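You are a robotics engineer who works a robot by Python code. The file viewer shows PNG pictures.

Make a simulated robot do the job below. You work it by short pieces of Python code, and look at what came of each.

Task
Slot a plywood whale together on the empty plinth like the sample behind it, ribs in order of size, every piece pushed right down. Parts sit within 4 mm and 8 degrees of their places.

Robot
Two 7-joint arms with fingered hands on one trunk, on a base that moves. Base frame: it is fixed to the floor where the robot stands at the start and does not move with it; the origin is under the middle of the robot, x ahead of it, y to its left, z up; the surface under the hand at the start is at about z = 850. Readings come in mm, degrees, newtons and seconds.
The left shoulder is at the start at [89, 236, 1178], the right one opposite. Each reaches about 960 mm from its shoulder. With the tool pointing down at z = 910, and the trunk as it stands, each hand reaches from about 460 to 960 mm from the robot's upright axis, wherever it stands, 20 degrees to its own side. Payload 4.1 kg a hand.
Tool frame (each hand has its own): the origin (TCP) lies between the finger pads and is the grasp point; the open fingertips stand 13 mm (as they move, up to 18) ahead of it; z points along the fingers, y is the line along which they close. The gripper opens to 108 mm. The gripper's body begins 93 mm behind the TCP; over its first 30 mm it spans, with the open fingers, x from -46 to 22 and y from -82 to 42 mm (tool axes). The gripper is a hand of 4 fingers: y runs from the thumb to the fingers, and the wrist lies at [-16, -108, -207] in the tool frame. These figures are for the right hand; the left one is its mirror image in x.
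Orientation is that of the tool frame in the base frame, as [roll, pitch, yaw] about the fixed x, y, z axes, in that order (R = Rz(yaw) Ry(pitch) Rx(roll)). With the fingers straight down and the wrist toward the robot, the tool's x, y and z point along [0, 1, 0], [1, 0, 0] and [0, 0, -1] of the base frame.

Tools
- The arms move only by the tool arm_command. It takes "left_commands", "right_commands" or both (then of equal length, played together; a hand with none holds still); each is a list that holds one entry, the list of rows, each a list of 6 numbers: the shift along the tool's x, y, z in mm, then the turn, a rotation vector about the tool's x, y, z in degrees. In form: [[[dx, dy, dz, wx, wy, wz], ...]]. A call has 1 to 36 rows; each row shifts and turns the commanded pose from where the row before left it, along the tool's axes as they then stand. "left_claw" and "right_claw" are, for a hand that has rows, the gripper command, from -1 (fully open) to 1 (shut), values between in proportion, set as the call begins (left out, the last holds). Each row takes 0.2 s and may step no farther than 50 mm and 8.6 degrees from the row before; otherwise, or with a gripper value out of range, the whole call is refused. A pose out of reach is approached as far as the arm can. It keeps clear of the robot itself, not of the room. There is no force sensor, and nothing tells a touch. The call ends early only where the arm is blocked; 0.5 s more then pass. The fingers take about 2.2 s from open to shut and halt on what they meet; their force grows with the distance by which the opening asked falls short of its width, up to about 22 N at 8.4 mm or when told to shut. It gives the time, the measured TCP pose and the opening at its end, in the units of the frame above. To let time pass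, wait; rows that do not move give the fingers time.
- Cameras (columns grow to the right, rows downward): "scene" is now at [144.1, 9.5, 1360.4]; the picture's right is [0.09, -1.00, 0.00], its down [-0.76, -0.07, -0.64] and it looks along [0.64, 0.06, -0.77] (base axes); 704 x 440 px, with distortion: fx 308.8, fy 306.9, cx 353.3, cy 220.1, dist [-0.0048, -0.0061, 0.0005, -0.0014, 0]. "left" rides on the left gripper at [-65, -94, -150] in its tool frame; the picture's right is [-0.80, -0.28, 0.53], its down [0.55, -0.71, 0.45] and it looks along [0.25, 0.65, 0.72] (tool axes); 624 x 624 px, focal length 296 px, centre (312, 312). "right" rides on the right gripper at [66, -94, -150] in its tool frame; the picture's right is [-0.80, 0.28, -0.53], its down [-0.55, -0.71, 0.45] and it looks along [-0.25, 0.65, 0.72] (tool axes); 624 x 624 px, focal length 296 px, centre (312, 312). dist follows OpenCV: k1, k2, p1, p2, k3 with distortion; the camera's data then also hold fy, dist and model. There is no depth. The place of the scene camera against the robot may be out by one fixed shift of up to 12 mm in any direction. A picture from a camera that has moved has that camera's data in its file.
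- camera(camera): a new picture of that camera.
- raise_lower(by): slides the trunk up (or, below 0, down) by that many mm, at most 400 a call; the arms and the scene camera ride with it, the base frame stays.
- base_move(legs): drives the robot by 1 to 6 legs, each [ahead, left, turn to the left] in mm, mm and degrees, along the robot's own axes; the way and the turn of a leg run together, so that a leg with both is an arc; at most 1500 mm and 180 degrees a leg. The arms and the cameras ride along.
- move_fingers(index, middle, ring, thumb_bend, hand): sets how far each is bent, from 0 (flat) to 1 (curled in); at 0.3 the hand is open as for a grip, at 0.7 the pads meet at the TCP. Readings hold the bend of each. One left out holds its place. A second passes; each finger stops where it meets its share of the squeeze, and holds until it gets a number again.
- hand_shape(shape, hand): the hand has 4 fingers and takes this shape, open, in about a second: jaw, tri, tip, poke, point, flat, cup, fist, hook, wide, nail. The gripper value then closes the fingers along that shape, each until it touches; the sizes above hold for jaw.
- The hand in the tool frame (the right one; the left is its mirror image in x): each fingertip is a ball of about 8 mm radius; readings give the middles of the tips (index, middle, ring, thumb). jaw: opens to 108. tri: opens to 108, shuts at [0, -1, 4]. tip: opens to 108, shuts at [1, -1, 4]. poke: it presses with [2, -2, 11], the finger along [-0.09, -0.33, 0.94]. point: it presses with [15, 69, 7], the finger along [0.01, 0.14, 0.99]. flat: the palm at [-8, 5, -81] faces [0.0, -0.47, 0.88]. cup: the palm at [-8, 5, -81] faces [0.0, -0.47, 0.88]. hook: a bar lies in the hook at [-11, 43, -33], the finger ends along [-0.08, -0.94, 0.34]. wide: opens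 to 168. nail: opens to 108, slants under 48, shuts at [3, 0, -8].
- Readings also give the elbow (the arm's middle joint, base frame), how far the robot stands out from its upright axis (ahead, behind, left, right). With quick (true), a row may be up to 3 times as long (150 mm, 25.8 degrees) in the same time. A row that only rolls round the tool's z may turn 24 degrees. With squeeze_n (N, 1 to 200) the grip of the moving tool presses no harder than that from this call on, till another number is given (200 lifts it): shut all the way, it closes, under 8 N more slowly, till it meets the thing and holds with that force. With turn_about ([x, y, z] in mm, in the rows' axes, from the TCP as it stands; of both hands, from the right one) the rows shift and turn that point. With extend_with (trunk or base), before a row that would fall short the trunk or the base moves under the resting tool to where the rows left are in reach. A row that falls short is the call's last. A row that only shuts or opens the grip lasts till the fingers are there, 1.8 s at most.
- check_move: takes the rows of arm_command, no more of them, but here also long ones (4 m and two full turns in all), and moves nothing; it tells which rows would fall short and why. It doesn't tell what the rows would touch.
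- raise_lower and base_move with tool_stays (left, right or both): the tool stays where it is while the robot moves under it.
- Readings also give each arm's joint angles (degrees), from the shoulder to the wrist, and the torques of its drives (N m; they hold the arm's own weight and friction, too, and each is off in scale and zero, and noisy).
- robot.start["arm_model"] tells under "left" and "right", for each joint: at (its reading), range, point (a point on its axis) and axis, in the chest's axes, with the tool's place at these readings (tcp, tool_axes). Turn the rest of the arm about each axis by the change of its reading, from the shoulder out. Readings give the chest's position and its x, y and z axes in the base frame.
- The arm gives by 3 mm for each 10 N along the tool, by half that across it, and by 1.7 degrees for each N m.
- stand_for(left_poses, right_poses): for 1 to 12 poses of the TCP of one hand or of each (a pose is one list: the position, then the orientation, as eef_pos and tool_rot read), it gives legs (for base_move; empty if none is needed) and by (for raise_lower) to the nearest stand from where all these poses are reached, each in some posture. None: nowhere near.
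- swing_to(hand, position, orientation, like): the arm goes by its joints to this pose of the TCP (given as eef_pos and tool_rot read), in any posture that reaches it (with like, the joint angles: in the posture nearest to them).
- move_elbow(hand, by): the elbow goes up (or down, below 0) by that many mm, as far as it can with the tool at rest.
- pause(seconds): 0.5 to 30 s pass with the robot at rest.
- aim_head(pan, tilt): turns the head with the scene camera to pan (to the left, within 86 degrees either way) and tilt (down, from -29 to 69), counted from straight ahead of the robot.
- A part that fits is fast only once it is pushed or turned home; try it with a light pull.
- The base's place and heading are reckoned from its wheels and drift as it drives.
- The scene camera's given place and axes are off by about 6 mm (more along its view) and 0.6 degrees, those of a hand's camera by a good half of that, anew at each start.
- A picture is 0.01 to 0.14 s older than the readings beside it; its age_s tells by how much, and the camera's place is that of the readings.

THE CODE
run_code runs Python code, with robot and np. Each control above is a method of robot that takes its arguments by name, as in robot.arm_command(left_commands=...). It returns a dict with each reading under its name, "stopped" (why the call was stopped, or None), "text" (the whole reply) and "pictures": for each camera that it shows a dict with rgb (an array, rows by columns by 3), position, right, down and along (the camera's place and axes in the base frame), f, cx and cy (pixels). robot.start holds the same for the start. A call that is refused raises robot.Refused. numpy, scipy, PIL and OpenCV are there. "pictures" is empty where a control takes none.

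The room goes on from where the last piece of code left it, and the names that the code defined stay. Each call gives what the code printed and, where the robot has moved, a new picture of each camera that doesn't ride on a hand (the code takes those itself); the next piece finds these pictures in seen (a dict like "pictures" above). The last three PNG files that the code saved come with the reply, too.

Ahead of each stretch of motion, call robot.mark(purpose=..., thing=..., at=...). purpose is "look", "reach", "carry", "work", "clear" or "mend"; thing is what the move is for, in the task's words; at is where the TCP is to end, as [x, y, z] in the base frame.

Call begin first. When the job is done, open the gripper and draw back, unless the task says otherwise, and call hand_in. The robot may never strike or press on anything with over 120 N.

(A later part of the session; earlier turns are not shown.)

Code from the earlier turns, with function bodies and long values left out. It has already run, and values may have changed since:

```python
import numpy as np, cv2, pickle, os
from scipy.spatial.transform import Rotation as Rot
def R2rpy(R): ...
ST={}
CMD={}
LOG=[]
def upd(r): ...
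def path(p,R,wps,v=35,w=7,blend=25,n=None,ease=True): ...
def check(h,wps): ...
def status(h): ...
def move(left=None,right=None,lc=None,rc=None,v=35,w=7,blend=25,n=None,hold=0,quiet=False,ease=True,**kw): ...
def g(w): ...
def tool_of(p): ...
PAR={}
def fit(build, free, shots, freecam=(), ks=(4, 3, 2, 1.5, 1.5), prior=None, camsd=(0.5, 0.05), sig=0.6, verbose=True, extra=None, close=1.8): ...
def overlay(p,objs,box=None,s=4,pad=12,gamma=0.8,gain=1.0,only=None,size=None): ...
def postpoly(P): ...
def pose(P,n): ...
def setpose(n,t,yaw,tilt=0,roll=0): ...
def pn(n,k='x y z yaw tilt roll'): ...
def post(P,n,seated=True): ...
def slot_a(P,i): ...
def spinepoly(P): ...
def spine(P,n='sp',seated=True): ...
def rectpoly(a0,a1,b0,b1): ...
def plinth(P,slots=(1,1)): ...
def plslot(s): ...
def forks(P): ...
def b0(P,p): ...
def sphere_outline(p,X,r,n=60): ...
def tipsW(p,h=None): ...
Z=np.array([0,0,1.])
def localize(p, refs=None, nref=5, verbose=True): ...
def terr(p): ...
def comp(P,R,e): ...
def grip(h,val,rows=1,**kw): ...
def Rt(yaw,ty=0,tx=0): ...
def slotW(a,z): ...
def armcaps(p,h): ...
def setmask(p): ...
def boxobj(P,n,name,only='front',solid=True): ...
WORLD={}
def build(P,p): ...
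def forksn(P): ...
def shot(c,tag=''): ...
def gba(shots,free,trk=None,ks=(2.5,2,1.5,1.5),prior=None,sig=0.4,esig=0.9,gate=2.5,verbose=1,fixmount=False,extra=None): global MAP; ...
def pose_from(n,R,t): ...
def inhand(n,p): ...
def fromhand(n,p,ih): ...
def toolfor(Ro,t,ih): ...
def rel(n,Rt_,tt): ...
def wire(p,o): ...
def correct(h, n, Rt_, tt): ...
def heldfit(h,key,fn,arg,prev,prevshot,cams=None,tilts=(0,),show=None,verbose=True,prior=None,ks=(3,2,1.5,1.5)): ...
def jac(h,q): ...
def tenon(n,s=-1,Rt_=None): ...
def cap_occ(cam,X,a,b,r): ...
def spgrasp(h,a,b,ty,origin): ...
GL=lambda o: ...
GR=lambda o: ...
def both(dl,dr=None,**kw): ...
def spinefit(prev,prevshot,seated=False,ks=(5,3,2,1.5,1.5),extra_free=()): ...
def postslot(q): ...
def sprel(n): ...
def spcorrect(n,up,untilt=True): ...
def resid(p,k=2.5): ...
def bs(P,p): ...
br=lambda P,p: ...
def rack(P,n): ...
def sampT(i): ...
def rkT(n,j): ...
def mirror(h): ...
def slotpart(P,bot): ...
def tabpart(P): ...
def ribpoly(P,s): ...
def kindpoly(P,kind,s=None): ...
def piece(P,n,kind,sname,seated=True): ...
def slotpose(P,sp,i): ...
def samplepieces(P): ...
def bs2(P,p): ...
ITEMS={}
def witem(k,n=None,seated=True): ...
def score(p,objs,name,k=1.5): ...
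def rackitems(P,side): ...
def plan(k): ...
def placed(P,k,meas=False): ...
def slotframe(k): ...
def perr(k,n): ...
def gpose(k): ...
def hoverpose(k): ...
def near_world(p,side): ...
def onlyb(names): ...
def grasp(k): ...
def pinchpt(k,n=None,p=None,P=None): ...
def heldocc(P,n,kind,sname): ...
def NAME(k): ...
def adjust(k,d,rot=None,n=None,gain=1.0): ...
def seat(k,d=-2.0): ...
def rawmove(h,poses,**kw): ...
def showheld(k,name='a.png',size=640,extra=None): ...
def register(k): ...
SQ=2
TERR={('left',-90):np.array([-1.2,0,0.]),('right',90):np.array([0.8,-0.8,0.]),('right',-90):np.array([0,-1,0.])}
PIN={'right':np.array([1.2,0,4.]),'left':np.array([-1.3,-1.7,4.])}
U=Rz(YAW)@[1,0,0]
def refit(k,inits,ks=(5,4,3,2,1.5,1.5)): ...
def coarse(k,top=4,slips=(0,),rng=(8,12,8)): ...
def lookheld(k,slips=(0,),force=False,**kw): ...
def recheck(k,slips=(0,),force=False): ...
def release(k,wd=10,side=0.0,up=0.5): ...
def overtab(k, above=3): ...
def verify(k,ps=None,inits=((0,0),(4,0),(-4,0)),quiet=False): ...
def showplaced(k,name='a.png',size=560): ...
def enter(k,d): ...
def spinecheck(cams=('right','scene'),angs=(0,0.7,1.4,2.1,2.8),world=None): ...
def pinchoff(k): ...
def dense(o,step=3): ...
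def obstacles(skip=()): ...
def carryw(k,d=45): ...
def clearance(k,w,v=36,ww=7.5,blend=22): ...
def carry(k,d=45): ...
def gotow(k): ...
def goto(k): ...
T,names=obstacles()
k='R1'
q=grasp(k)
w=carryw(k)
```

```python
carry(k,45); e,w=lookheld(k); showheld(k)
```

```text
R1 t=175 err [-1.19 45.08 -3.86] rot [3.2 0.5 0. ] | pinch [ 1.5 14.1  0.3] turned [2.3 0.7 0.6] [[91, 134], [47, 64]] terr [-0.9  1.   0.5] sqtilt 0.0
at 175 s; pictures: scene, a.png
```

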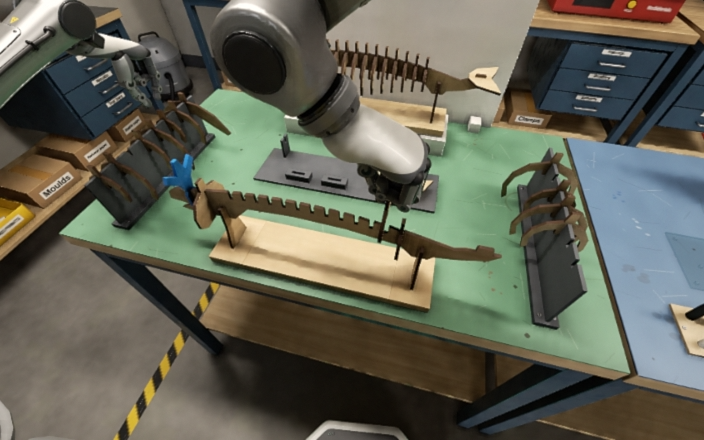

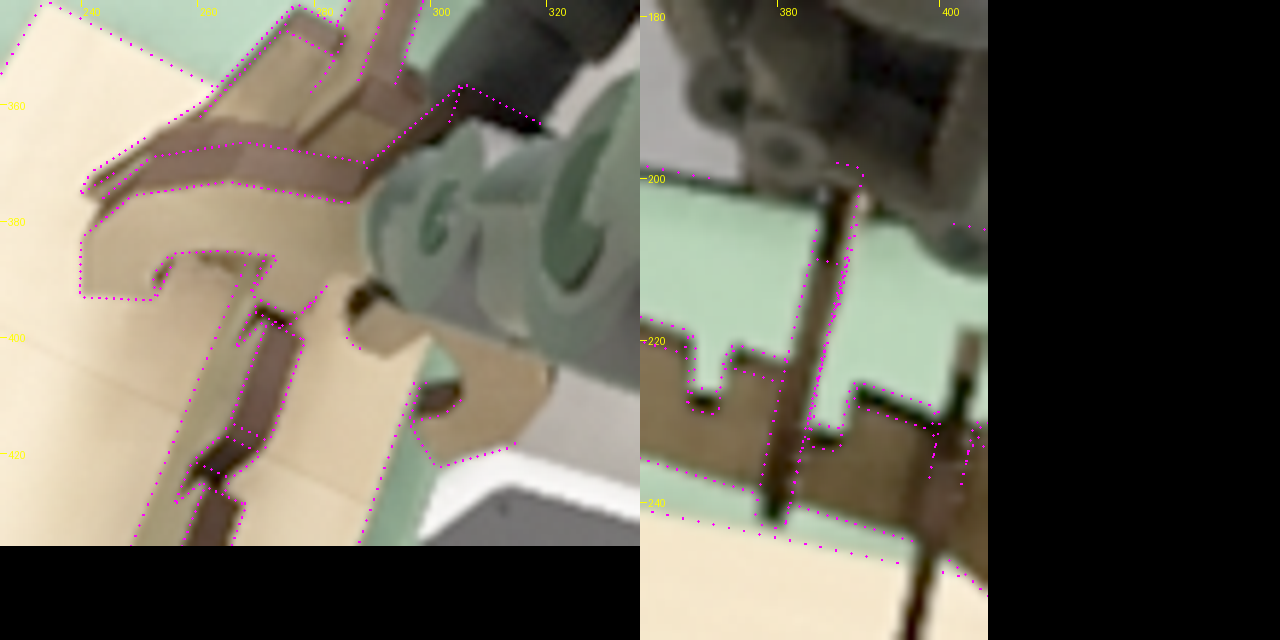

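```python
adjust(k,35.5); e,w=lookheld(k)
```

```text
R1 t=176 err [ 2.03 35.09  1.16] rot [1.1 0.1 0. ] | pinch [ 1.5 14.   0.2] turned [ 1.3  0.1 -0. ] [[102, 140], [23, 58]] terr [ 0.8 -0.9 -0.1] sqtilt 0.1
at 176 s; pictures: scene
```

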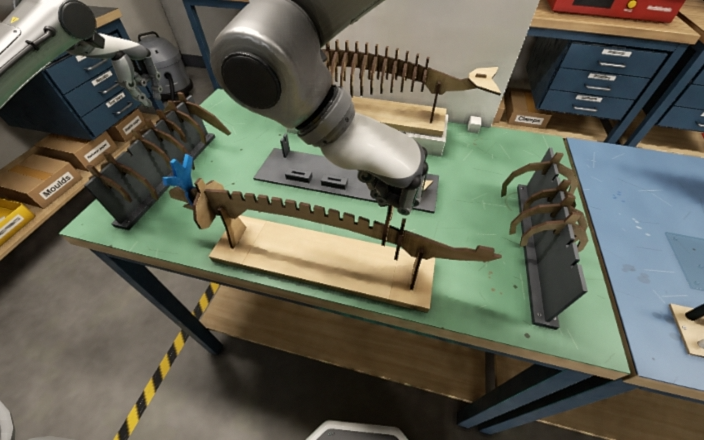

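```python
enter(k,20); e,w=lookheld(k); showheld(k)
```

```text
R1 t=177 err [ 1.51 19.84 -0.1 ] rot [0.3 0.2 0.1] | pinch [ 1.5 13.9  0.5] turned [-0.8  0.1  0.1] [[94, 137], [20, 54]] terr [ 2.2 -0.9 -0.3] sqtilt 0.1
at 177 s; pictures: scene, a.png
```

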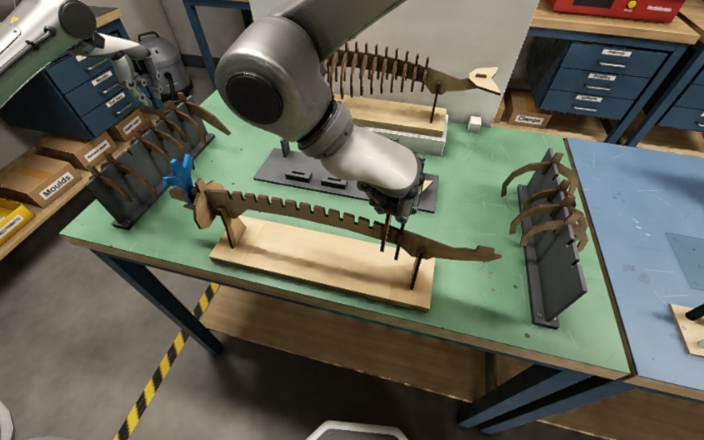

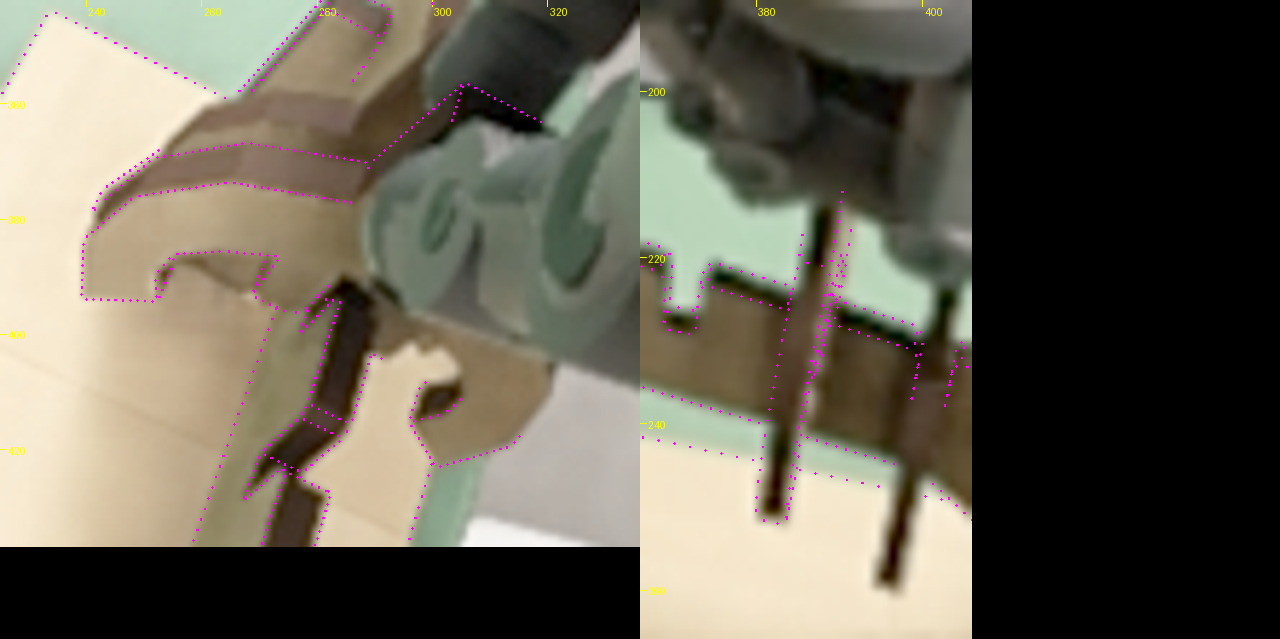

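```python
src='''
BIAS={('left',-90):np.array([-0.3,0,-0.2]),('right',-90):np.array([1.2,0,0.]),('right',90):np.array([0.,0,0.])}
def berr(k):
    it=ITEMS[k]; e,w=perr(k,it['n']); return e-BIAS[it['h'],it['turn']],w
def enter(k,d,gain=1.0):
    it=ITEMS[k]; h=it['h']; e,w=berr(k); Rs_,ts=slotframe(k); p,R=CMD[h]
    R_,t_=pose(PAR,it['n']); eb=(Rs_.T@(t_-R_[:,1]*it['bot']-ts))[2]-BIAS[h,it['turn']][2]
    lat=Rs_@np.array([-e[0],0,-(e[2]+eb)/2])*gain; D=e[1]-d; gap=max(e[1]-it['bot'],0)
    zs=[min(1,gap*0.3),min(max(gap,1)+0.5,D*0.4)]; m=int(np.ceil((D-zs[-1])/6)); zs+=list(np.linspace(zs[-1],D,m+1)[1:])
    rawmove(h,[(p+lat-Z*z,R) for z in zs])
def seat(k,d=-2.0,side=0.0):
    it=ITEMS[k]; h=it['h']; e,w=berr(k); Rs_,ts=slotframe(k); p,R=CMD[h]
    lat=Rs_@np.array([-e[0]*0.4,0,-e[2]*0.8]); end=p+lat-Z*(e[1]-d)
    R_,t_=pose(PAR,it['n']); pc_=Rs_.T@(t_+R_[:,1]*it['gb']-ts)-BIAS[h,it['turn']]; end=end-Rs_@np.array([(pc_[0]-e[0])*0.5,0,pc_[2]-e[2]])*0.7+R[:,1]*side
    robot.mark(purpose='work',thing=NAME(k),at=[float(x) for x in end])
    a=p+lat-Z*1.0; b=a-Z*min(6,e[1]-d-2)
    poses=[(a,R),(a*0.55+b*0.45,R),(b,R)]+[(b+(end-b)*f,R) for f in(0.4,0.8,1.0)]
    rawmove(h,poses)
def adjust(k,d,rot=None,n=None,gain=0.75):
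    it=ITEMS[k]; h=it['h']; e,w=berr(k); Rs_,ts=slotframe(k); B=BIAS[h,it['turn']]
    if rot is None: rot=max(abs(w[0]),abs(w[2]))>1.5 or abs(w[1])>2.5
    keep=np.clip(e*(1-gain)*2,-0.8,0.8)*[1,0,1]
    if rot: a,b=correct(h,it['n'],Rs_,ts+Rs_[:,1]*d+Rs_@(B+keep))
    else: a,b=CMD[h][0]+Rs_@(np.array([-e[0],d-e[1],-e[2]])+keep*0.5),CMD[h][1]
    dz=CMD[h][0][2]-a[2]
    if dz>8: move(**{h:[(a+Z*dz*0.55,b),(a,b)]},n=n or 4,blend=0,ease=False,quiet=True)
    else: move(**{h:[(a,b)]},n=n or 2,quiet=True)
'''
open('/workdir/runs/start0/lib13.py','w').write(src); exec(compile(src,'/workdir/runs/start0/lib13.py','exec'))
seat(k,-1.5); e,w=lookheld(k,seated=True,slips=(0,2,4)); showheld(k)
```

```text
R1 t=179 err [-0.2  -0.36 -0.12] rot [ 1.8  0.2 -0.3] | pinch [ 1.5 13.7  0.3] turned [ 1.4  0.  -0.3] [[99, 135], [26, 40]] terr [ 0.8 -1.9  0.6] sqtilt 0.1
at 179 s; pictures: scene, a.png
```

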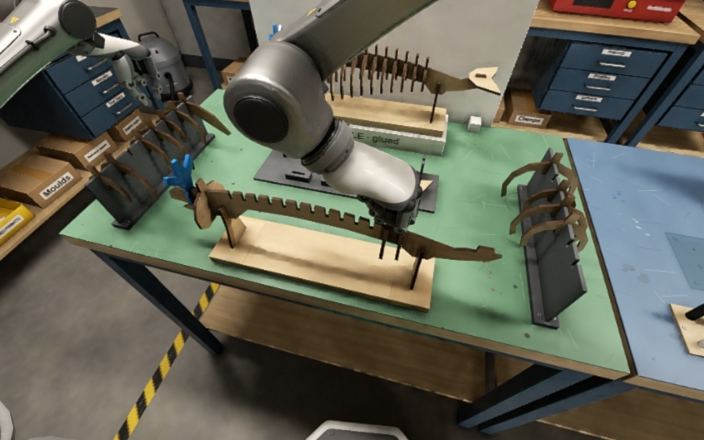

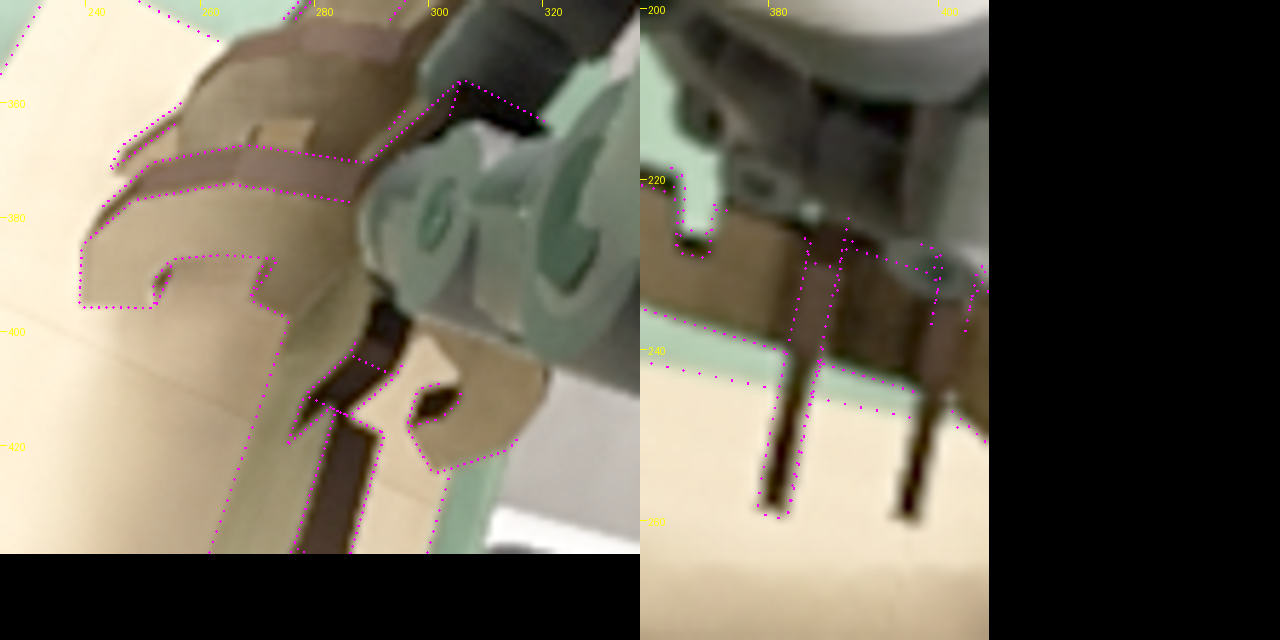

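```python
BIAS['right',-90]=np.array([0.3,0,0.])
release(k,10,side=-1.5); register(k); print(ST['right_fingertips'],status('right'))
def goto(k):
    it=ITEMS[k]; w=gotow(k); h=it['h']; p,R=CMD[h]
    robot.mark(purpose='reach',thing=NAME(k),at=[float(x) for x in gpose(k)[0]])
    move(**{h:w},v=38,w=7.5,blend=18,quiet=True)
def gotow(k):
    it=ITEMS[k]; h=it['h']; p,R=CMD[h]; a,b=hoverpose(k)
    if h=='left':
        zs=max(1075,p[2]+55); m=np.r_[p[:2]*0.45+a[:2]*0.55,1100]; m[:2]+=U[:2]*15
        Rm=R@Rot.from_rotvec(Rot.from_matrix(R.T@b).as_rotvec()*0.55).as_matrix()
        return [(np.r_[p[:2],zs],R),(m,Rm),(np.r_[a[:2],a[2]+40],b),(a,b)]
    zs=max(1070,p[2]+55)
    return [(np.r_[p[:2],zs],R),(np.r_[a[:2],a[2]+35],b),(a,b)]
def goto(k):
    # the fingers stay narrow till they are above the tabs, and open on the way
    it=ITEMS[k]; h=it['h']; ps=path(*CMD[h],gotow(k),38,7.5,18)
    rawmove(h,ps[:2]) if False else None
    robot.mark(purpose='reach',thing=NAME(k),at=[float(x) for x in gpose(k)[0]])
    rawmove(h,ps)
T,names=obstacles()
print([ '%s:%.0f'%(names[T.query(q)[1]],T.query(q)[0]) for q,Q in path(*CMD['right'],gotow('R4'),38,7.5,18)])
```

```text
[[1.1, 11.3, 4.8], [-9.1, -3.9, -54.4], [-27.1, -7.0, -61.6], [0.1, -13.4, 2.3]] right t=180.0 pos [ 441.4   -7.5 1019.9] rot [176.4  -8.1  -9.8] err [ 2.29 -0.44 -0.13] [-0.35 -0.05 -0.19] w=8.6
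['R1:13', 'R1:45', 'R1:52', 'L2:59', 'L2:75', 'L2:96', 'sq:103', 'sq:111', 'sq:121', 'R2:119', 'R3:100', 'R3:82', 'R3:69', 'R4:61', 'R4:43', 'R4:25']
at 180 s; pictures: scene
```

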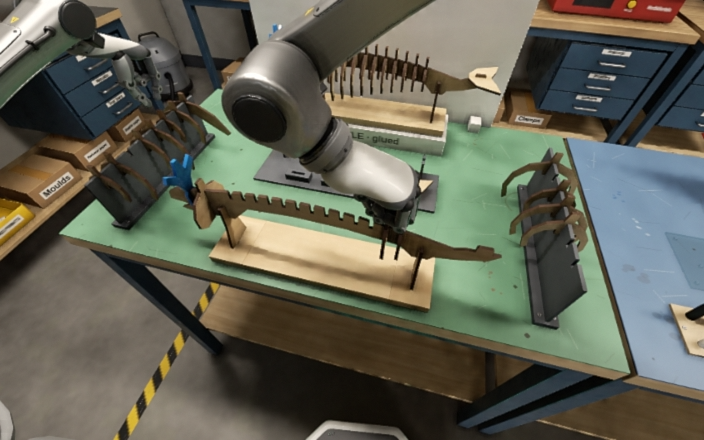

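```python
def tipsrel(k,p):
    h=ITEMS[k]['h']; Rs_,ts=slotframe(k); P_,R_=tool_of(p); f=np.array(p['st'][h+'_fingertips'],float)
    return ((P_+f[[0,3]]@R_.T)-ts)@Rs_
ps=verify('R1'); print(tipsrel('R1',ps[0])); print('gripping',tipsrel('R1',ITEMS['R1']['p']))
print('L2 grip',tipsrel('L2',ITEMS['L2']['p']))
print([round(PAR['s_b%d'%i],1) for i in range(15)])
```

```text
R1 slot 13 offset [-0.04 -0.34 -0.08] rot [ 0.2  1.3 -0. ] [[86, 130], [22, 43]]
[[  1.39  13.81  11.21]
 [  0.25  14.66 -13.6 ]]
gripping [[ 1.63 12.7  10.78]
 [ 0.98 13.69 -7.82]]
L2 grip [[ 0.31 14.48  8.14]
 [ 1.3  14.53 -9.08]]
[np.float64(64.5), np.float64(69.7), np.float64(78.0), np.float64(80.4), np.float64(82.3), np.float64(83.6), np.float64(84.2), np.float64(84.2), np.float64(83.7), np.float64(82.5), np.float64(80.6), np.float64(78.1), np.float64(75.0), np.float64(71.2), np.float64(66.9)]
at 180 s; pictures: none, as the robot has not moved
```

```python
def goto(k,side=0.0):
    it=ITEMS[k]; h=it['h']; p,R=CMD[h]; w=gotow(k)
    w[0]=(w[0][0]+R[:,1]*side,R); ps=path(p+R[:,1]*side+Z*2,R,w,38,7.5,18)
    robot.mark(purpose='reach',thing=NAME(k),at=[float(x) for x in gpose(k)[0]])
    rawmove(h,[(p+R[:,1]*side+Z*2,R)]*(1 if side else 0)+ps[:2]) if False else None
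    rawmove(h,[(p+R[:,1]*side+Z*2,R)]*(1 if side else 0)+ps)
goto('R4',side=1.2)
k='L5'; robot.mark(purpose='reach',thing=NAME(k),at=[float(x) for x in gpose(k)[0]])
q=grasp(k); w=carryw(k); print(clearance(k,w)); print(check('left',w)[:60])
overlay(q,build(PAR,q),only=[ITEMS[k]['n']],size=600,gamma=0.6).save('a.png')
```

```text
hover L5 terr [0.52 1.89 1.64] moved [-0.    0.05  0.01] (171, 0.15)
gripped: pinch in piece [ 0.27 15.69 -0.81] tilt/roll 1.1 0.4 [-0.8, 8.6, 3.8] [-1.1, -10.3, 3.0] (161, 0.16)
kl:2 kl:19 kl:39 L4:38 L4:38 L4:59 L4:85 R0:110 R0:94 R0:86 R0:90 sq:97 sq:81 sq:66 sq:53 sq:42 sq:36 sq:37 sq:43 R1:38 sq:22 sq:14
every row is in reach
left fingertips at the last pose, as n
at 186 s; pictures: scene, a.png
```

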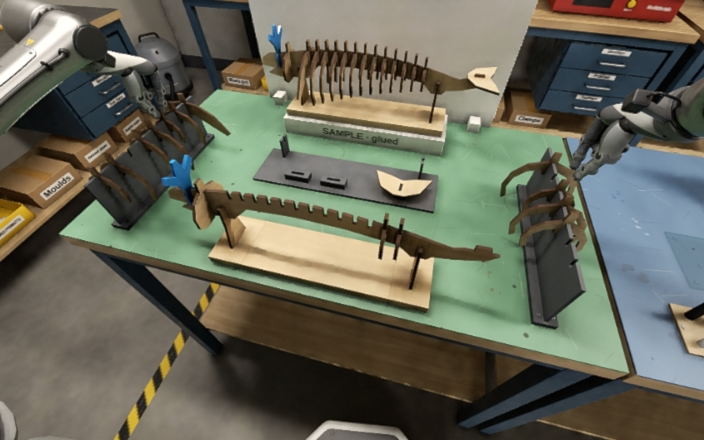

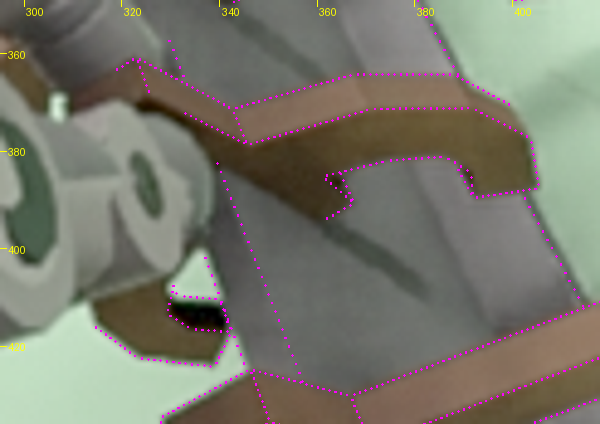

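```python
src='''
XT={'left':1.0,'right':1.8}
def carryw(k,d=45):
    it=ITEMS[k]; h=it['h']; Rs_,ts=slotframe(k); ih=inhand(it['n'],it['p']); pp=pinchpt(k)
    R0_=Rs_@Rot.from_rotvec([-XT[h],0,0],degrees=True).as_matrix()@ih[0].T
    P_=ts+Rs_[:,1]*d+Rs_@pp-R0_@PIN[h]-TERR[h,it['turn']]
    p,R=CMD[h]; dg=it['depth']+it['gb']
    z1=976+24+dg+12; z2=max(1016+24+dg+6,P_[2]+25)
    w=[(np.r_[p[:2],z1+10],R)]
    if h=='left':
        Rm=Rot.from_rotvec(Z*it['turn']*0.55,degrees=True).as_matrix()@R
        m=np.r_[p[:2]*0.5+P_[:2]*0.5,max(z2,z1+10)+4]; m[:2]+=U[:2]*it.get('bow',0); w+=[(m,Rm)]
    w+=[(np.r_[P_[:2],z2+8],R0_),(P_,R0_)]
    return w
def gotow(k):
    it=ITEMS[k]; h=it['h']; p,R=CMD[h]; a,b=hoverpose(k)
    if h=='left':
        zs=max(1075,p[2]+55); m=np.r_[p[:2]*0.45+a[:2]*0.55,1100]; m[:2]+=U[:2]*it.get('gbow',15)
        Rm=R@Rot.from_rotvec(Rot.from_matrix(R.T@b).as_rotvec()*0.55).as_matrix()
        return [(np.r_[p[:2],zs],R),(m,Rm),(np.r_[a[:2],a[2]+40],b),(a,b)]
    zs=max(1070,p[2]+55)
    return [(np.r_[p[:2],zs],R),(np.r_[a[:2],a[2]+35],b),(a,b)]
def goto(k,side=0.0):
    it=ITEMS[k]; h=it['h']; p,R=CMD[h]; w=gotow(k)
    w[0]=(w[0][0]+R[:,1]*side,R); ps=path(p+R[:,1]*side+Z*2,R,w,38,7.5,18)
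    robot.mark(purpose='reach',thing=NAME(k),at=[float(x) for x in gpose(k)[0]])
    rawmove(h,[(p+R[:,1]*side+Z*2,R)]*(1 if side else 0)+ps)
def tipsrel(k,p):
    h=ITEMS[k]['h']; Rs_,ts=slotframe(k); P_,R_=tool_of(p); f=np.array(p['st'][h+'_fingertips'],float)
    return ((P_+f[[0,3]]@R_.T)-ts)@Rs_
def grasp(k):
    it=ITEMS[k]; h=it['h']; p=shot(h,'hover '+k); near_world(p,k[0])
    robot.mark(purpose='reach',thing=NAME(k),at=[float(x) for x in gpose(k)[0]])
    pr={f:(PAR[f],0.4 if f[-1] in 'xyz' else 1.0) for f in pn(k)}
    gba([p],pn(k),ks=(4,3,2,1.5),fixmount=True,verbose=0,prior=pr); e=terr(p)
    print('hover',k,'terr',e[0],'moved',pose(PAR,k)[1]-it['t'],resid(p).get(k))
    kw={h[0]+'c':g(15)} if ST[h+'_grip_width']<11.5 else {}
    move(**{h:[comp(*gpose(k),(e[0],e[1]*0))]},v=14,quiet=True,**kw)
    r=upd(robot.arm_command(**{h+'_commands':[[[0.]*6]],h+'_claw':1.0},squeeze_n=SQ)); LOG.append((dict(ST),dict(CMD)))
    q=shot(h,'grip '+k); near_world(q,k[0]); n='h%d'%q['id']; PAR.update({n+f[len(k):]:PAR[f] for f in pn(k)})
    q['world'][k]=('piece',(n,it['kind'],k+'s',True)); del WORLD[k]
    pr={f:(PAR[f],0.4 if f[-1] in 'xyz' else 2.0) for f in pn(n)}
    gba([q],pn(n),ks=(3,2,1.5),fixmount=True,verbose=0,prior=pr)
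    it['n'],it['p']=n,q; it['hoverp']=p
    print('gripped: pinch in piece',pinchpt(k),'tilt/roll',round(PAR[n+'tilt'],1),round(PAR[n+'roll'],1),ST[h+'_fingertips'][0],ST[h+'_fingertips'][3],resid(q).get(n))
    return q
'''
open('/workdir/runs/start0/lib14.py','w').write(src); exec(compile(src,'/workdir/runs/start0/lib14.py','exec'))
TERR['left',-90]=np.array([-1.0,-0.6,0.]); TERR['right',-90]=np.array([0.3,0.,0.])
w=carryw(k); print(clearance(k,w)); print(R2rpy(w[-1][1]),w[-1][0])
carry(k,43); e,w=lookheld(k); showheld(k)
```

```text
kl:2 kl:19 kl:39 L4:37 L4:35 L4:55 L4:82 R0:101 R0:80 R0:67 R0:69 sq:79 sq:66 sq:54 sq:44 sq:37 sq:35 sq:37 sq:44 R1:37 sq:23 sq:14
[177.58   0.14 -10.03] [ 446.55   14.37 1071.61]
L5 t=192 err [-1.26 42.97 -0.34] rot [-2.6 -2.8  0.3] | pinch [ 0.3 16.4 -0.8] turned [-1.4 -3.1  0.3] [[123, 181], [37, 67]] terr [-2.4  1.5  0.6] sqtilt 0.3
at 192 s; pictures: scene, a.png
```

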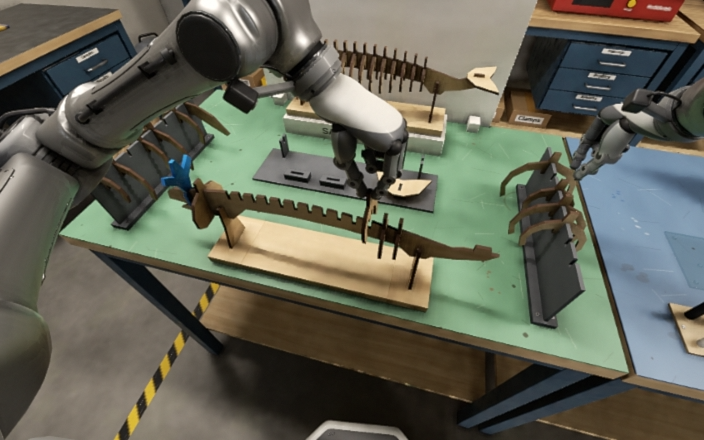

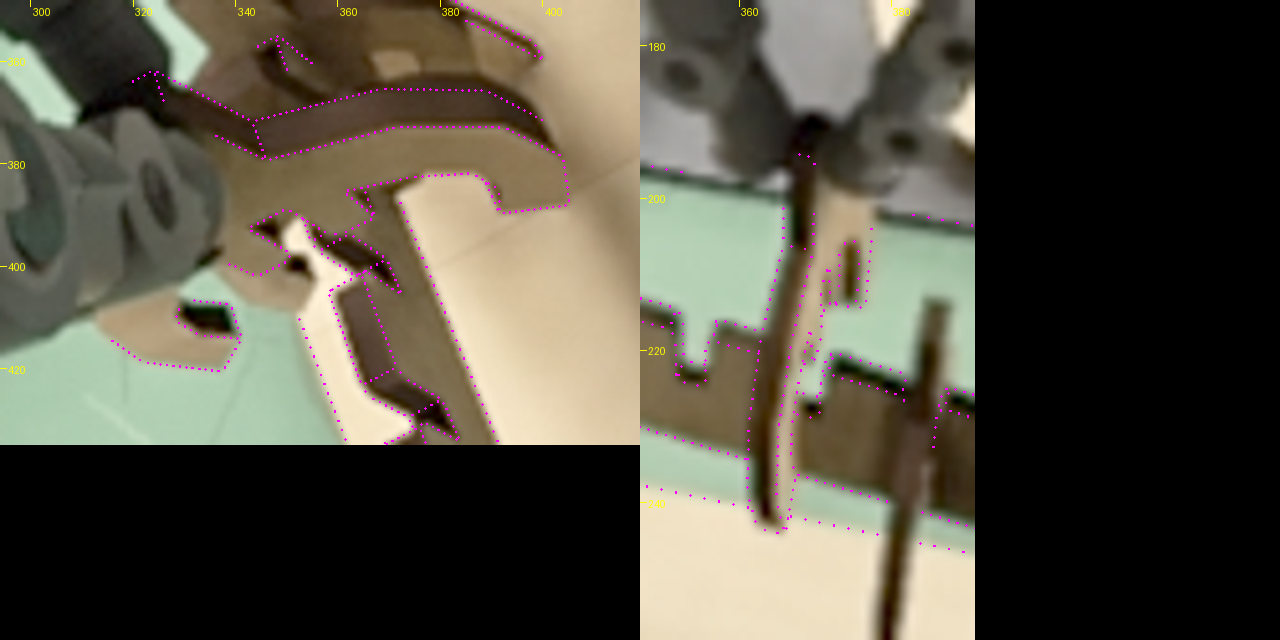

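```python
XT['left']=0.0
adjust(k,35.5); e,w=lookheld(k)
```

```text
L5 t=193 err [ 0.31 35.58  1.3 ] rot [ 0.3 -0.2  0. ] | pinch [ 0.2 16.5 -0.9] turned [ 0.1 -0.1 -0. ] [[136, 181], [31, 66]] terr [-1.8 -0.3  0.8] sqtilt 0.4
at 193 s; pictures: scene
```

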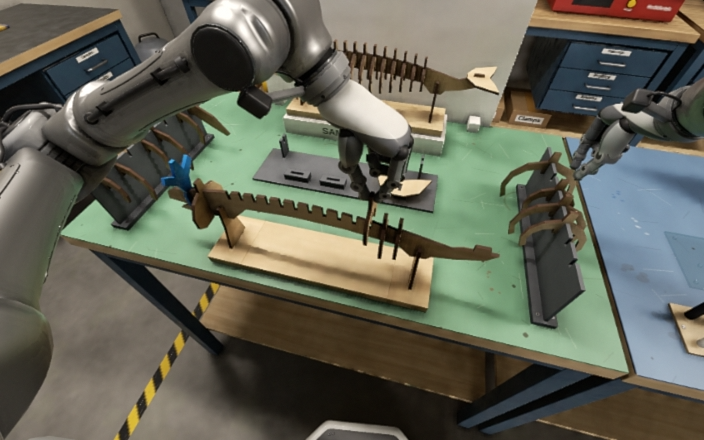

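```python
def finish(k,dend=-1.5):
    enter(k,20); e,w=lookheld(k); e,w=berr(k); it=ITEMS[k]
    ok=it['q']>0.55 and abs(e[2])<1.3 and abs(e[1]-20)<1.5 and abs(e[0])<2 and max(abs(w[0]),abs(w[2]))<2 and abs(w[1])<3
    if not ok: showheld(k); print('NOT OK'); return False
    seat(k,dend); e,w=lookheld(k,seated=True,slips=(0,2,4)); showheld(k); print(tipsrel(k,it['p'])); return True
finish(k)
```

```text
L5 t=195 err [ 0.35 19.99 -0.68] rot [-0.1 -0.2  2.3] | pinch [ 0.2 16.7 -0.9] turned [-0.4 -0.1  2.3] [[126, 171], [25, 57]] terr [-2.9  0.8  0.9] sqtilt 0.3
NOT OK
at 195 s; pictures: scene, a.png
```

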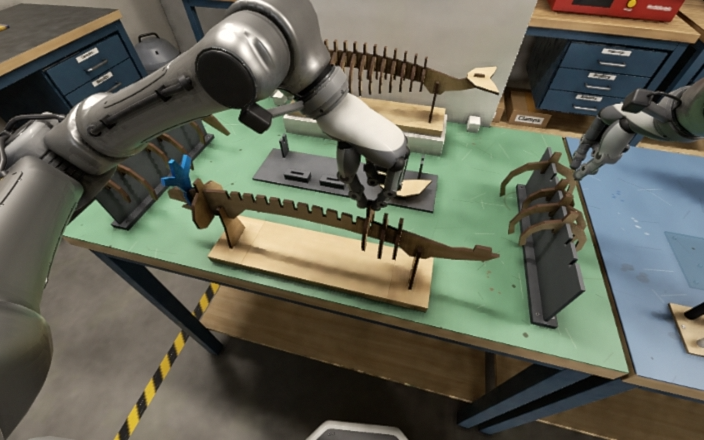

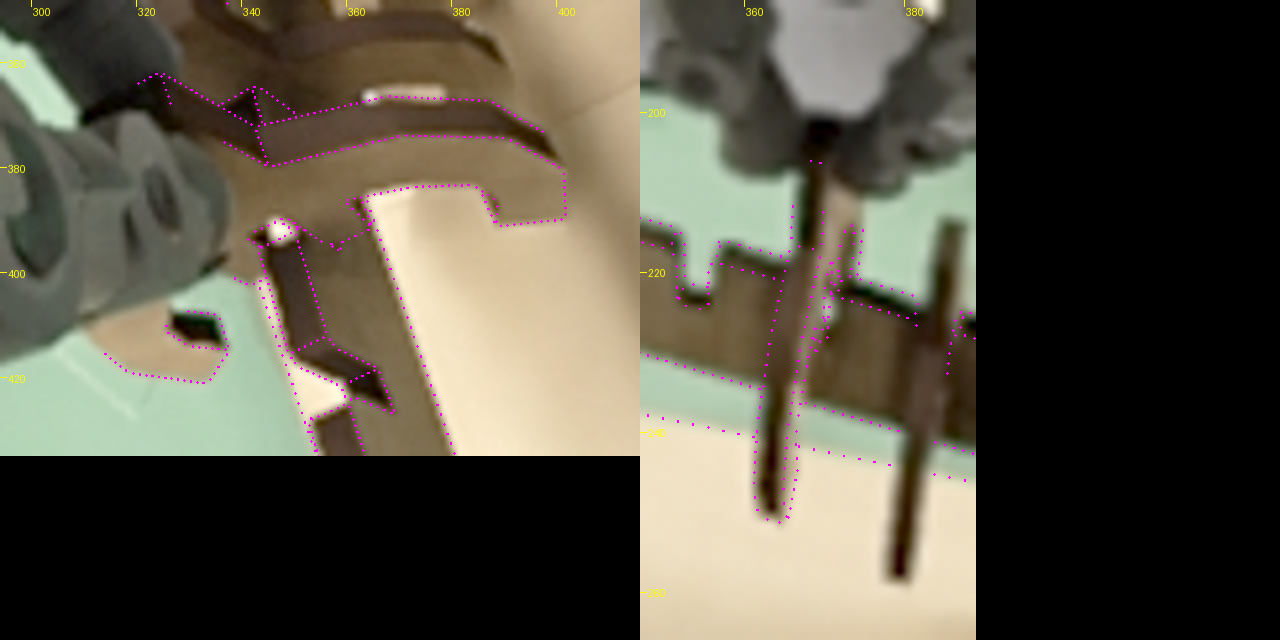

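```python
src='''
def seat(k,d=-1.5,side=0.0):
    it=ITEMS[k]; h=it['h']; e,w=berr(k); Rs_,ts=slotframe(k); p,R=CMD[h]
    R_,t_=pose(PAR,it['n']); pc_=Rs_.T@(t_+R_[:,1]*it['gb']-ts)-BIAS[h,it['turn']]
    lat=Rs_@np.array([-pc_[0]*0.8,0,-e[2]*0.8]); end=p+lat-Z*(e[1]-d)
    end=end-Rs_@np.array([0,0,pc_[2]-e[2]])*0.7+R[:,1]*side
    robot.mark(purpose='work',thing=NAME(k),at=[float(x) for x in end])
    a=p+lat-Z*1.0; b=a-Z*min(6,e[1]-d-2)
    poses=[(a,R),(a*0.55+b*0.45,R),(b,R)]+[(b+(end-b)*f,R) for f in(0.4,0.8,1.0)]
    rawmove(h,poses)
def finish(k,dend=-1.5):
    enter(k,20); e,w=lookheld(k); e,w=berr(k); it=ITEMS[k]
    ok=it['q']>0.55 and abs(e[2])<1.3 and abs(e[1]-20)<1.5 and abs(e[0])<2 and abs(w[0])<2 and abs(w[2])<3 and abs(w[1])<3
    if not ok: showheld(k); print('NOT OK'); return False
    seat(k,dend); e,w=lookheld(k,seated=True,slips=(0,2,4)); showheld(k); print(tipsrel(k,it['p'])); return True
'''
open('/workdir/runs/start0/lib15.py','w').write(src); exec(compile(src,'/workdir/runs/start0/lib15.py','exec'))
seat(k); e,w=lookheld(k,seated=True,slips=(0,2,4)); showheld(k); print(tipsrel(k,ITEMS[k]['p']))
```

```text
L5 t=196 err [ 0.12 -0.4   0.21] rot [ 0.8 -0.1 -1. ] | pinch [ 0.2 16.8 -1. ] turned [ 0.9  0.1 -3.5] [[120, 163], [23, 47]] terr [-1.2 -0.5  2.3] sqtilt 0.1
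[[ 1.21 16.15  9.84]
 [ 1.3  17.56 -9.68]]
at 196 s; pictures: scene, a.png
```

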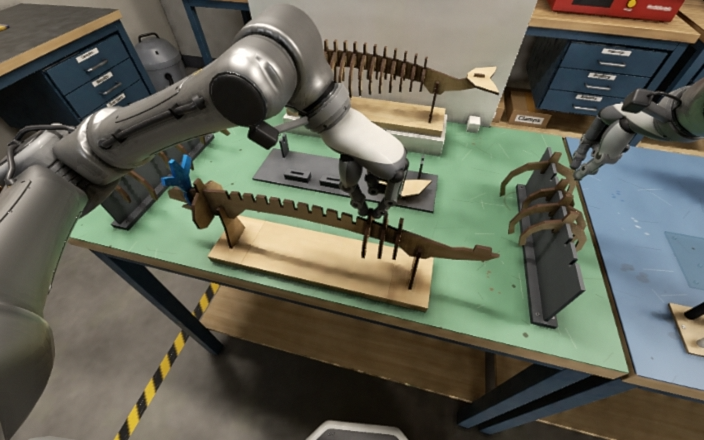

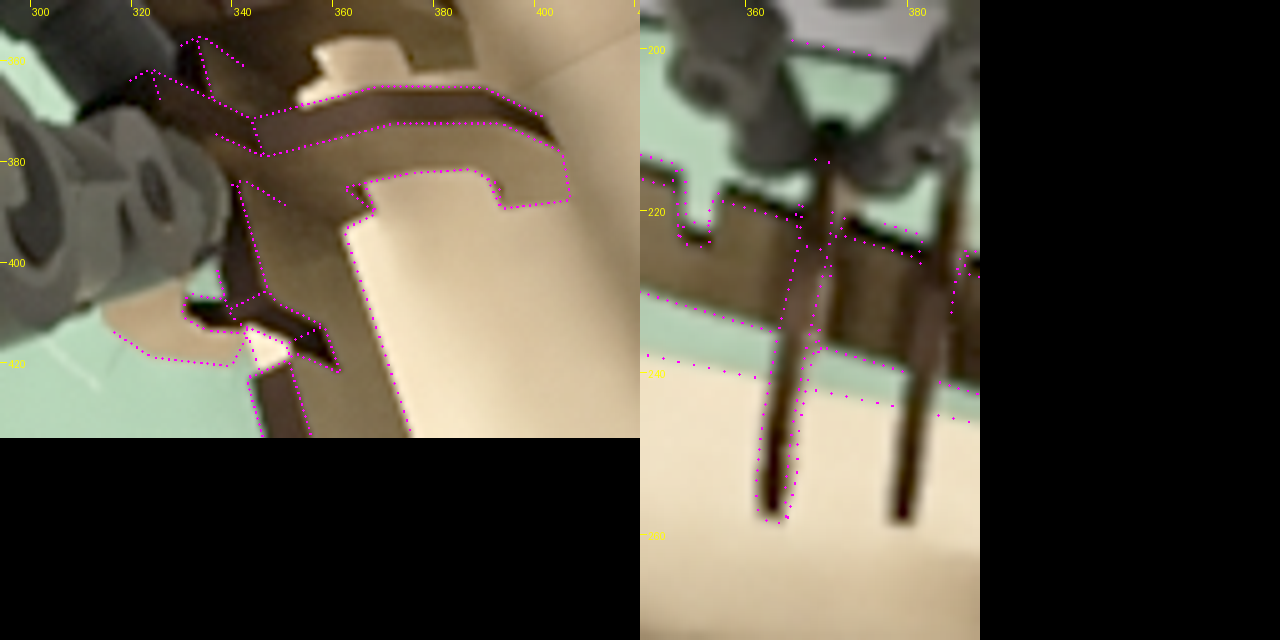

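```python
release(k,10,side=-1.2); register(k); print(ST['left_fingertips'])
ps=verify(k); print(tipsrel(k,ps[0]))
T,names=obstacles()
print([ '%s:%.0f'%(names[T.query(q)[1]],T.query(q)[0]) for q,Q in path(*CMD['left'],gotow('L0'),38,7.5,18)])
```

```text
[[-2.7, 11.3, 3.9], [8.7, -4.5, -55.5], [27.1, -6.9, -63.4], [0.1, -12.9, 4.9]]
L5 slot 12 offset [ 0.19 -0.78  0.15] rot [-0.5  0.3  0. ] [[113, 160], [23, 52]]
[[ -0.1   16.64  11.07]
 [  1.55  15.76 -13.24]]
['L5:16', 'L5:49', 'L5:66', 'sq:71', 'sq:73', 'sq:75', 'sq:79', 'sq:85', 'R0:71', 'R0:48', 'R0:40', 'R0:58', 'R0:89', 'L0:114', 'L0:86', 'L0:68', 'L0:44', 'L0:25']
at 197 s; pictures: scene
```

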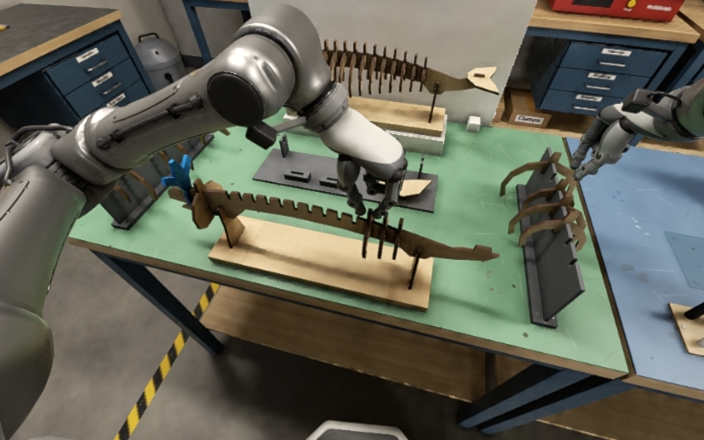

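```python
_gotow=gotow
def gotow(k):
    w=_gotow(k)
    if ITEMS[k]['h']=='left' and hoverpose(k)[0][0]<640:
        w[1]=(w[1][0]+Z*14,w[1][1])
    return w
k='L0'; goto(k,side=1.0)
q=grasp(k); ITEMS[k]['bow']=70; w=carryw(k); print(clearance(k,w)); print(check('left',w)[:60]); print([a.round() for a,b in w])
overlay(q,build(PAR,q),only=[ITEMS[k]['n']],size=600,gamma=0.6).save('a.png')
```

```text
hover L0 terr [-0.32  2.05  0.33] moved [0.1  0.09 0.05] (192, 0.2)
gripped: pinch in piece [-1.47 15.67 -2.23] tilt/roll -0.0 0.0 [-0.8, 9.2, 3.3] [-1.4, -9.3, 2.8] (157, 0.23)
kl:2 kl:21 kl:38 L1:38 L1:31 L1:51 sq:56 R0:26 R0:1 R0:21 R5:49 sq:48 sq:39 sq:34 sq:32 sq:33 sq:38 sq:45 L5:35 sq:22 sq:13
every row is in reach
left fingertips at the last pose, as n
[array([ 542.,  541., 1103.]), array([ 564.,  279., 1131.]), array([ 449.,   40., 1135.]), array([ 449.,   40., 1075.])]
at 205 s; pictures: scene, a.png
```

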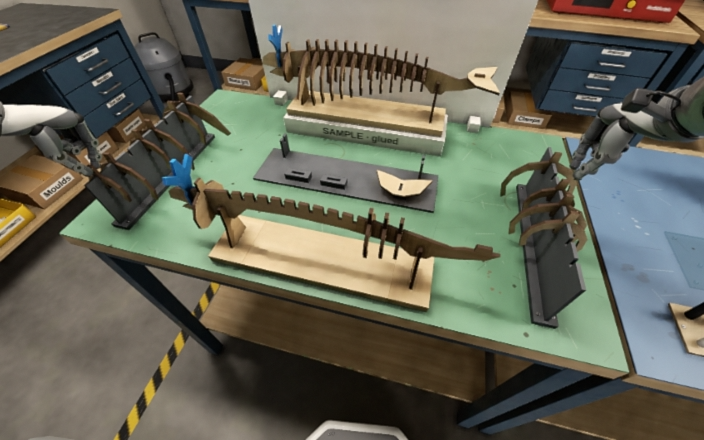

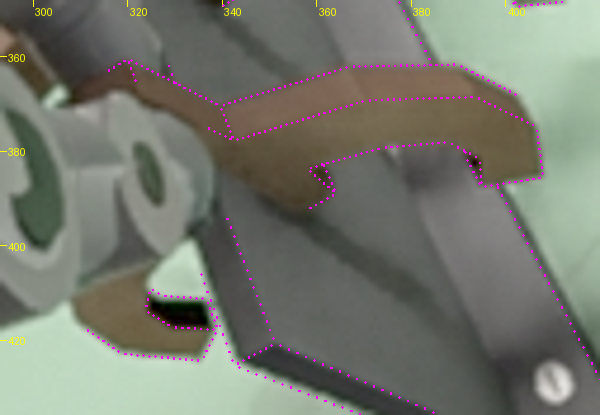

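```python
src='''
def carryw(k,d=45):
    it=ITEMS[k]; h=it['h']; Rs_,ts=slotframe(k); ih=inhand(it['n'],it['p']); pp=pinchpt(k)
    R0_=Rs_@Rot.from_rotvec([-XT[h],0,0],degrees=True).as_matrix()@ih[0].T
    P_=ts+Rs_[:,1]*d+Rs_@pp-R0_@PIN[h]-TERR[h,it['turn']]
    p,R=CMD[h]; dg=it['depth']+it['gb']
    z1=976+24+dg+12; z2=max(1016+24+dg+6,P_[2]+25)
    w=[(np.r_[p[:2],z1+10+it.get('lift',0)],R)]
    if h=='left':
        f=np.clip((p[1]-335)/(p[1]-P_[1]),0.3,0.7)
        Rm=Rot.from_rotvec(Z*it['turn']*f,degrees=True).as_matrix()@R
        m=np.r_[p[:2]*(1-f)+P_[:2]*f,max(z2,z1+10)+4+it.get('arc',0)]; m[:2]+=U[:2]*it.get('bow',0); w+=[(m,Rm)]
    w+=[(np.r_[P_[:2],z2+8+it.get('high',0)],R0_),(P_,R0_)]
    return w
def clearance(k,w,v=36,ww=7.5,blend=22,ret=False):
    it=ITEMS[k]; h=it['h']; ih=inhand(it['n'],it['p']); o=piece(PAR,it['n'],it['kind'],k+'s'); R,t=pose(PAR,it['n']); L=(dense(o)-t)@R; L=L@ih[0].T+ih[1]
    T,names=obstacles(); ps=path(*CMD[h],w,v,ww,blend); ps=path(*CMD[h],w,v,ww,blend,n=len(ps)*3,ease=False); out=[]; te=terr(it['p'])[0]
    for q,Q in ps:
        d,i=T.query(q+te+L@Q.T); j=d.argmin(); nm=names[i[j]]
        if out and out[-1][0]==nm: out[-1][1]=min(out[-1][1],d[j])
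        else: out.append([nm,d[j]])
    return ' '.join('%s:%.0f'%tuple(x) for x in out)
'''
open('/workdir/runs/start0/lib16.py','w').write(src); exec(compile(src,'/workdir/runs/start0/lib16.py','exec'))
it=ITEMS[k]
for bow,arc,lift in((0,45,15),(20,45,15),(40,40,15),(30,50,15)):
    it.update(bow=bow,arc=arc,lift=lift); w=carryw(k); print(bow,arc,clearance(k,w),check('left',w)[:25])
```

```text
0 45 kl:0 L1:45 R0:26 sq:50 L5:27 sq:24 L5:21 sq:13 every row is in reach
lef
20 45 kl:0 L1:45 R0:24 sq:51 L5:27 sq:24 L5:21 sq:13 every row is in reach
lef
40 40 kl:0 L1:45 R0:24 sq:49 L5:27 sq:24 L5:21 sq:13 every row is in reach
lef
30 50 kl:0 L1:45 R0:29 sq:51 L5:27 sq:24 L5:21 sq:13 every row is in reach
lef
at 205 s; pictures: scene
```

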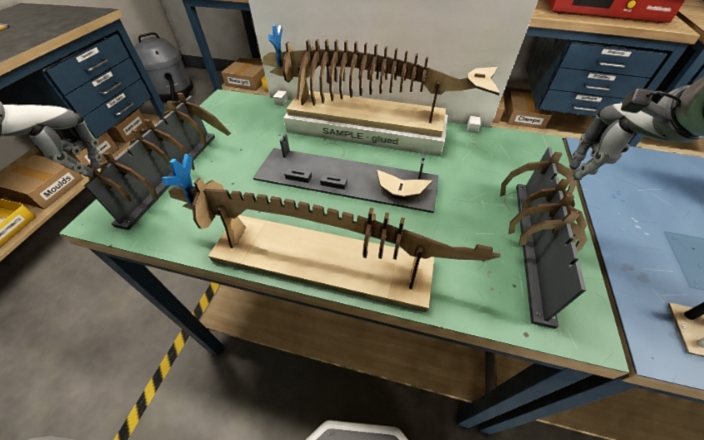

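```python
it.update(bow=0,arc=50,lift=15); TERR['left',-90]=np.array([-1.6,0.2,0.])
carry(k,43); e,w=lookheld(k); showheld(k)
```

```text
L0 t=210 err [-1.12 46.89 -0.73] rot [ 1.5  0.1 -0.3] | pinch [-1.5 15.5 -2.1] turned [ 1.6  0.2 -0.4] [[146, 203], [37, 77]] terr [-2.8  0.2  3.7] sqtilt 0.4
at 210 s; pictures: scene, a.png
```

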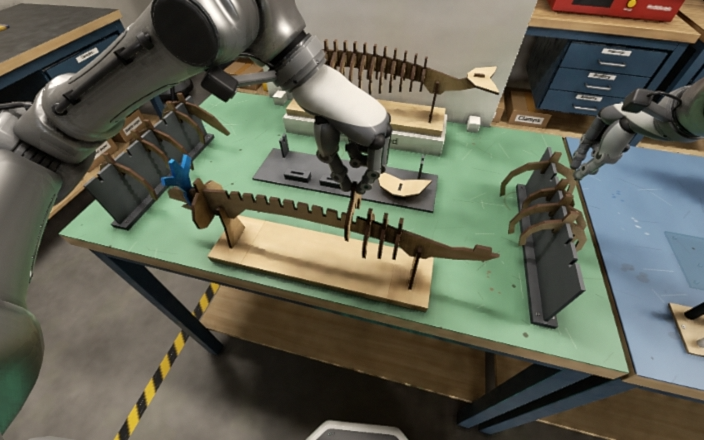

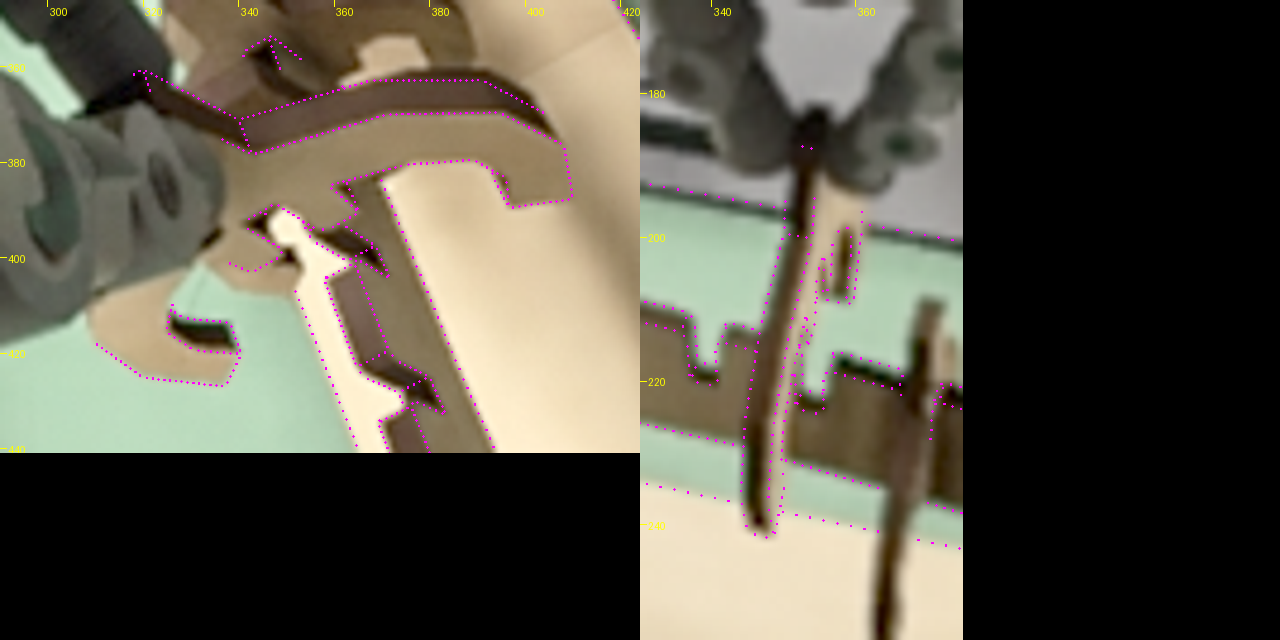

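```python
adjust(k,36.5,rot=False); e,w=lookheld(k); e,w=berr(k)
if ITEMS[k]['q']>0.55 and abs(e[0])<2.2 and abs(e[2])<2.5 and e[1]>33 and abs(w[0])<2: finish(k)
```

```text
L0 t=211 err [-0.3  34.78 -0.77] rot [ 1.5 -0.1 -0.4] | pinch [-1.4 15.3 -2. ] turned [-0.  -0.2 -0. ] [[142, 205], [35, 76]] terr [-2.4  0.3  1.8] sqtilt 0.4
L0 t=212 err [ 0.84 19.6   0.56] rot [ 2.  0. -0.] | pinch [-1.4 15.4 -2. ] turned [0.5 0.1 0.2] [[145, 202], [25, 65]] terr [-1.4 -0.5  1.5] sqtilt 0.2
L0 t=214 err [-0.05 -0.75 -0.01] rot [-0.5  0.3  0.2] | pinch [-1.5 15.2 -2.2] turned [-2.4  0.3  0.2] [[131, 174], [21, 53]] terr [-1.4  0.7  1.9] sqtilt 0.2
[[ -1.15  15.14   8.45]
 [ -1.84  15.57 -10.05]]
at 214 s; pictures: scene, a.png
```

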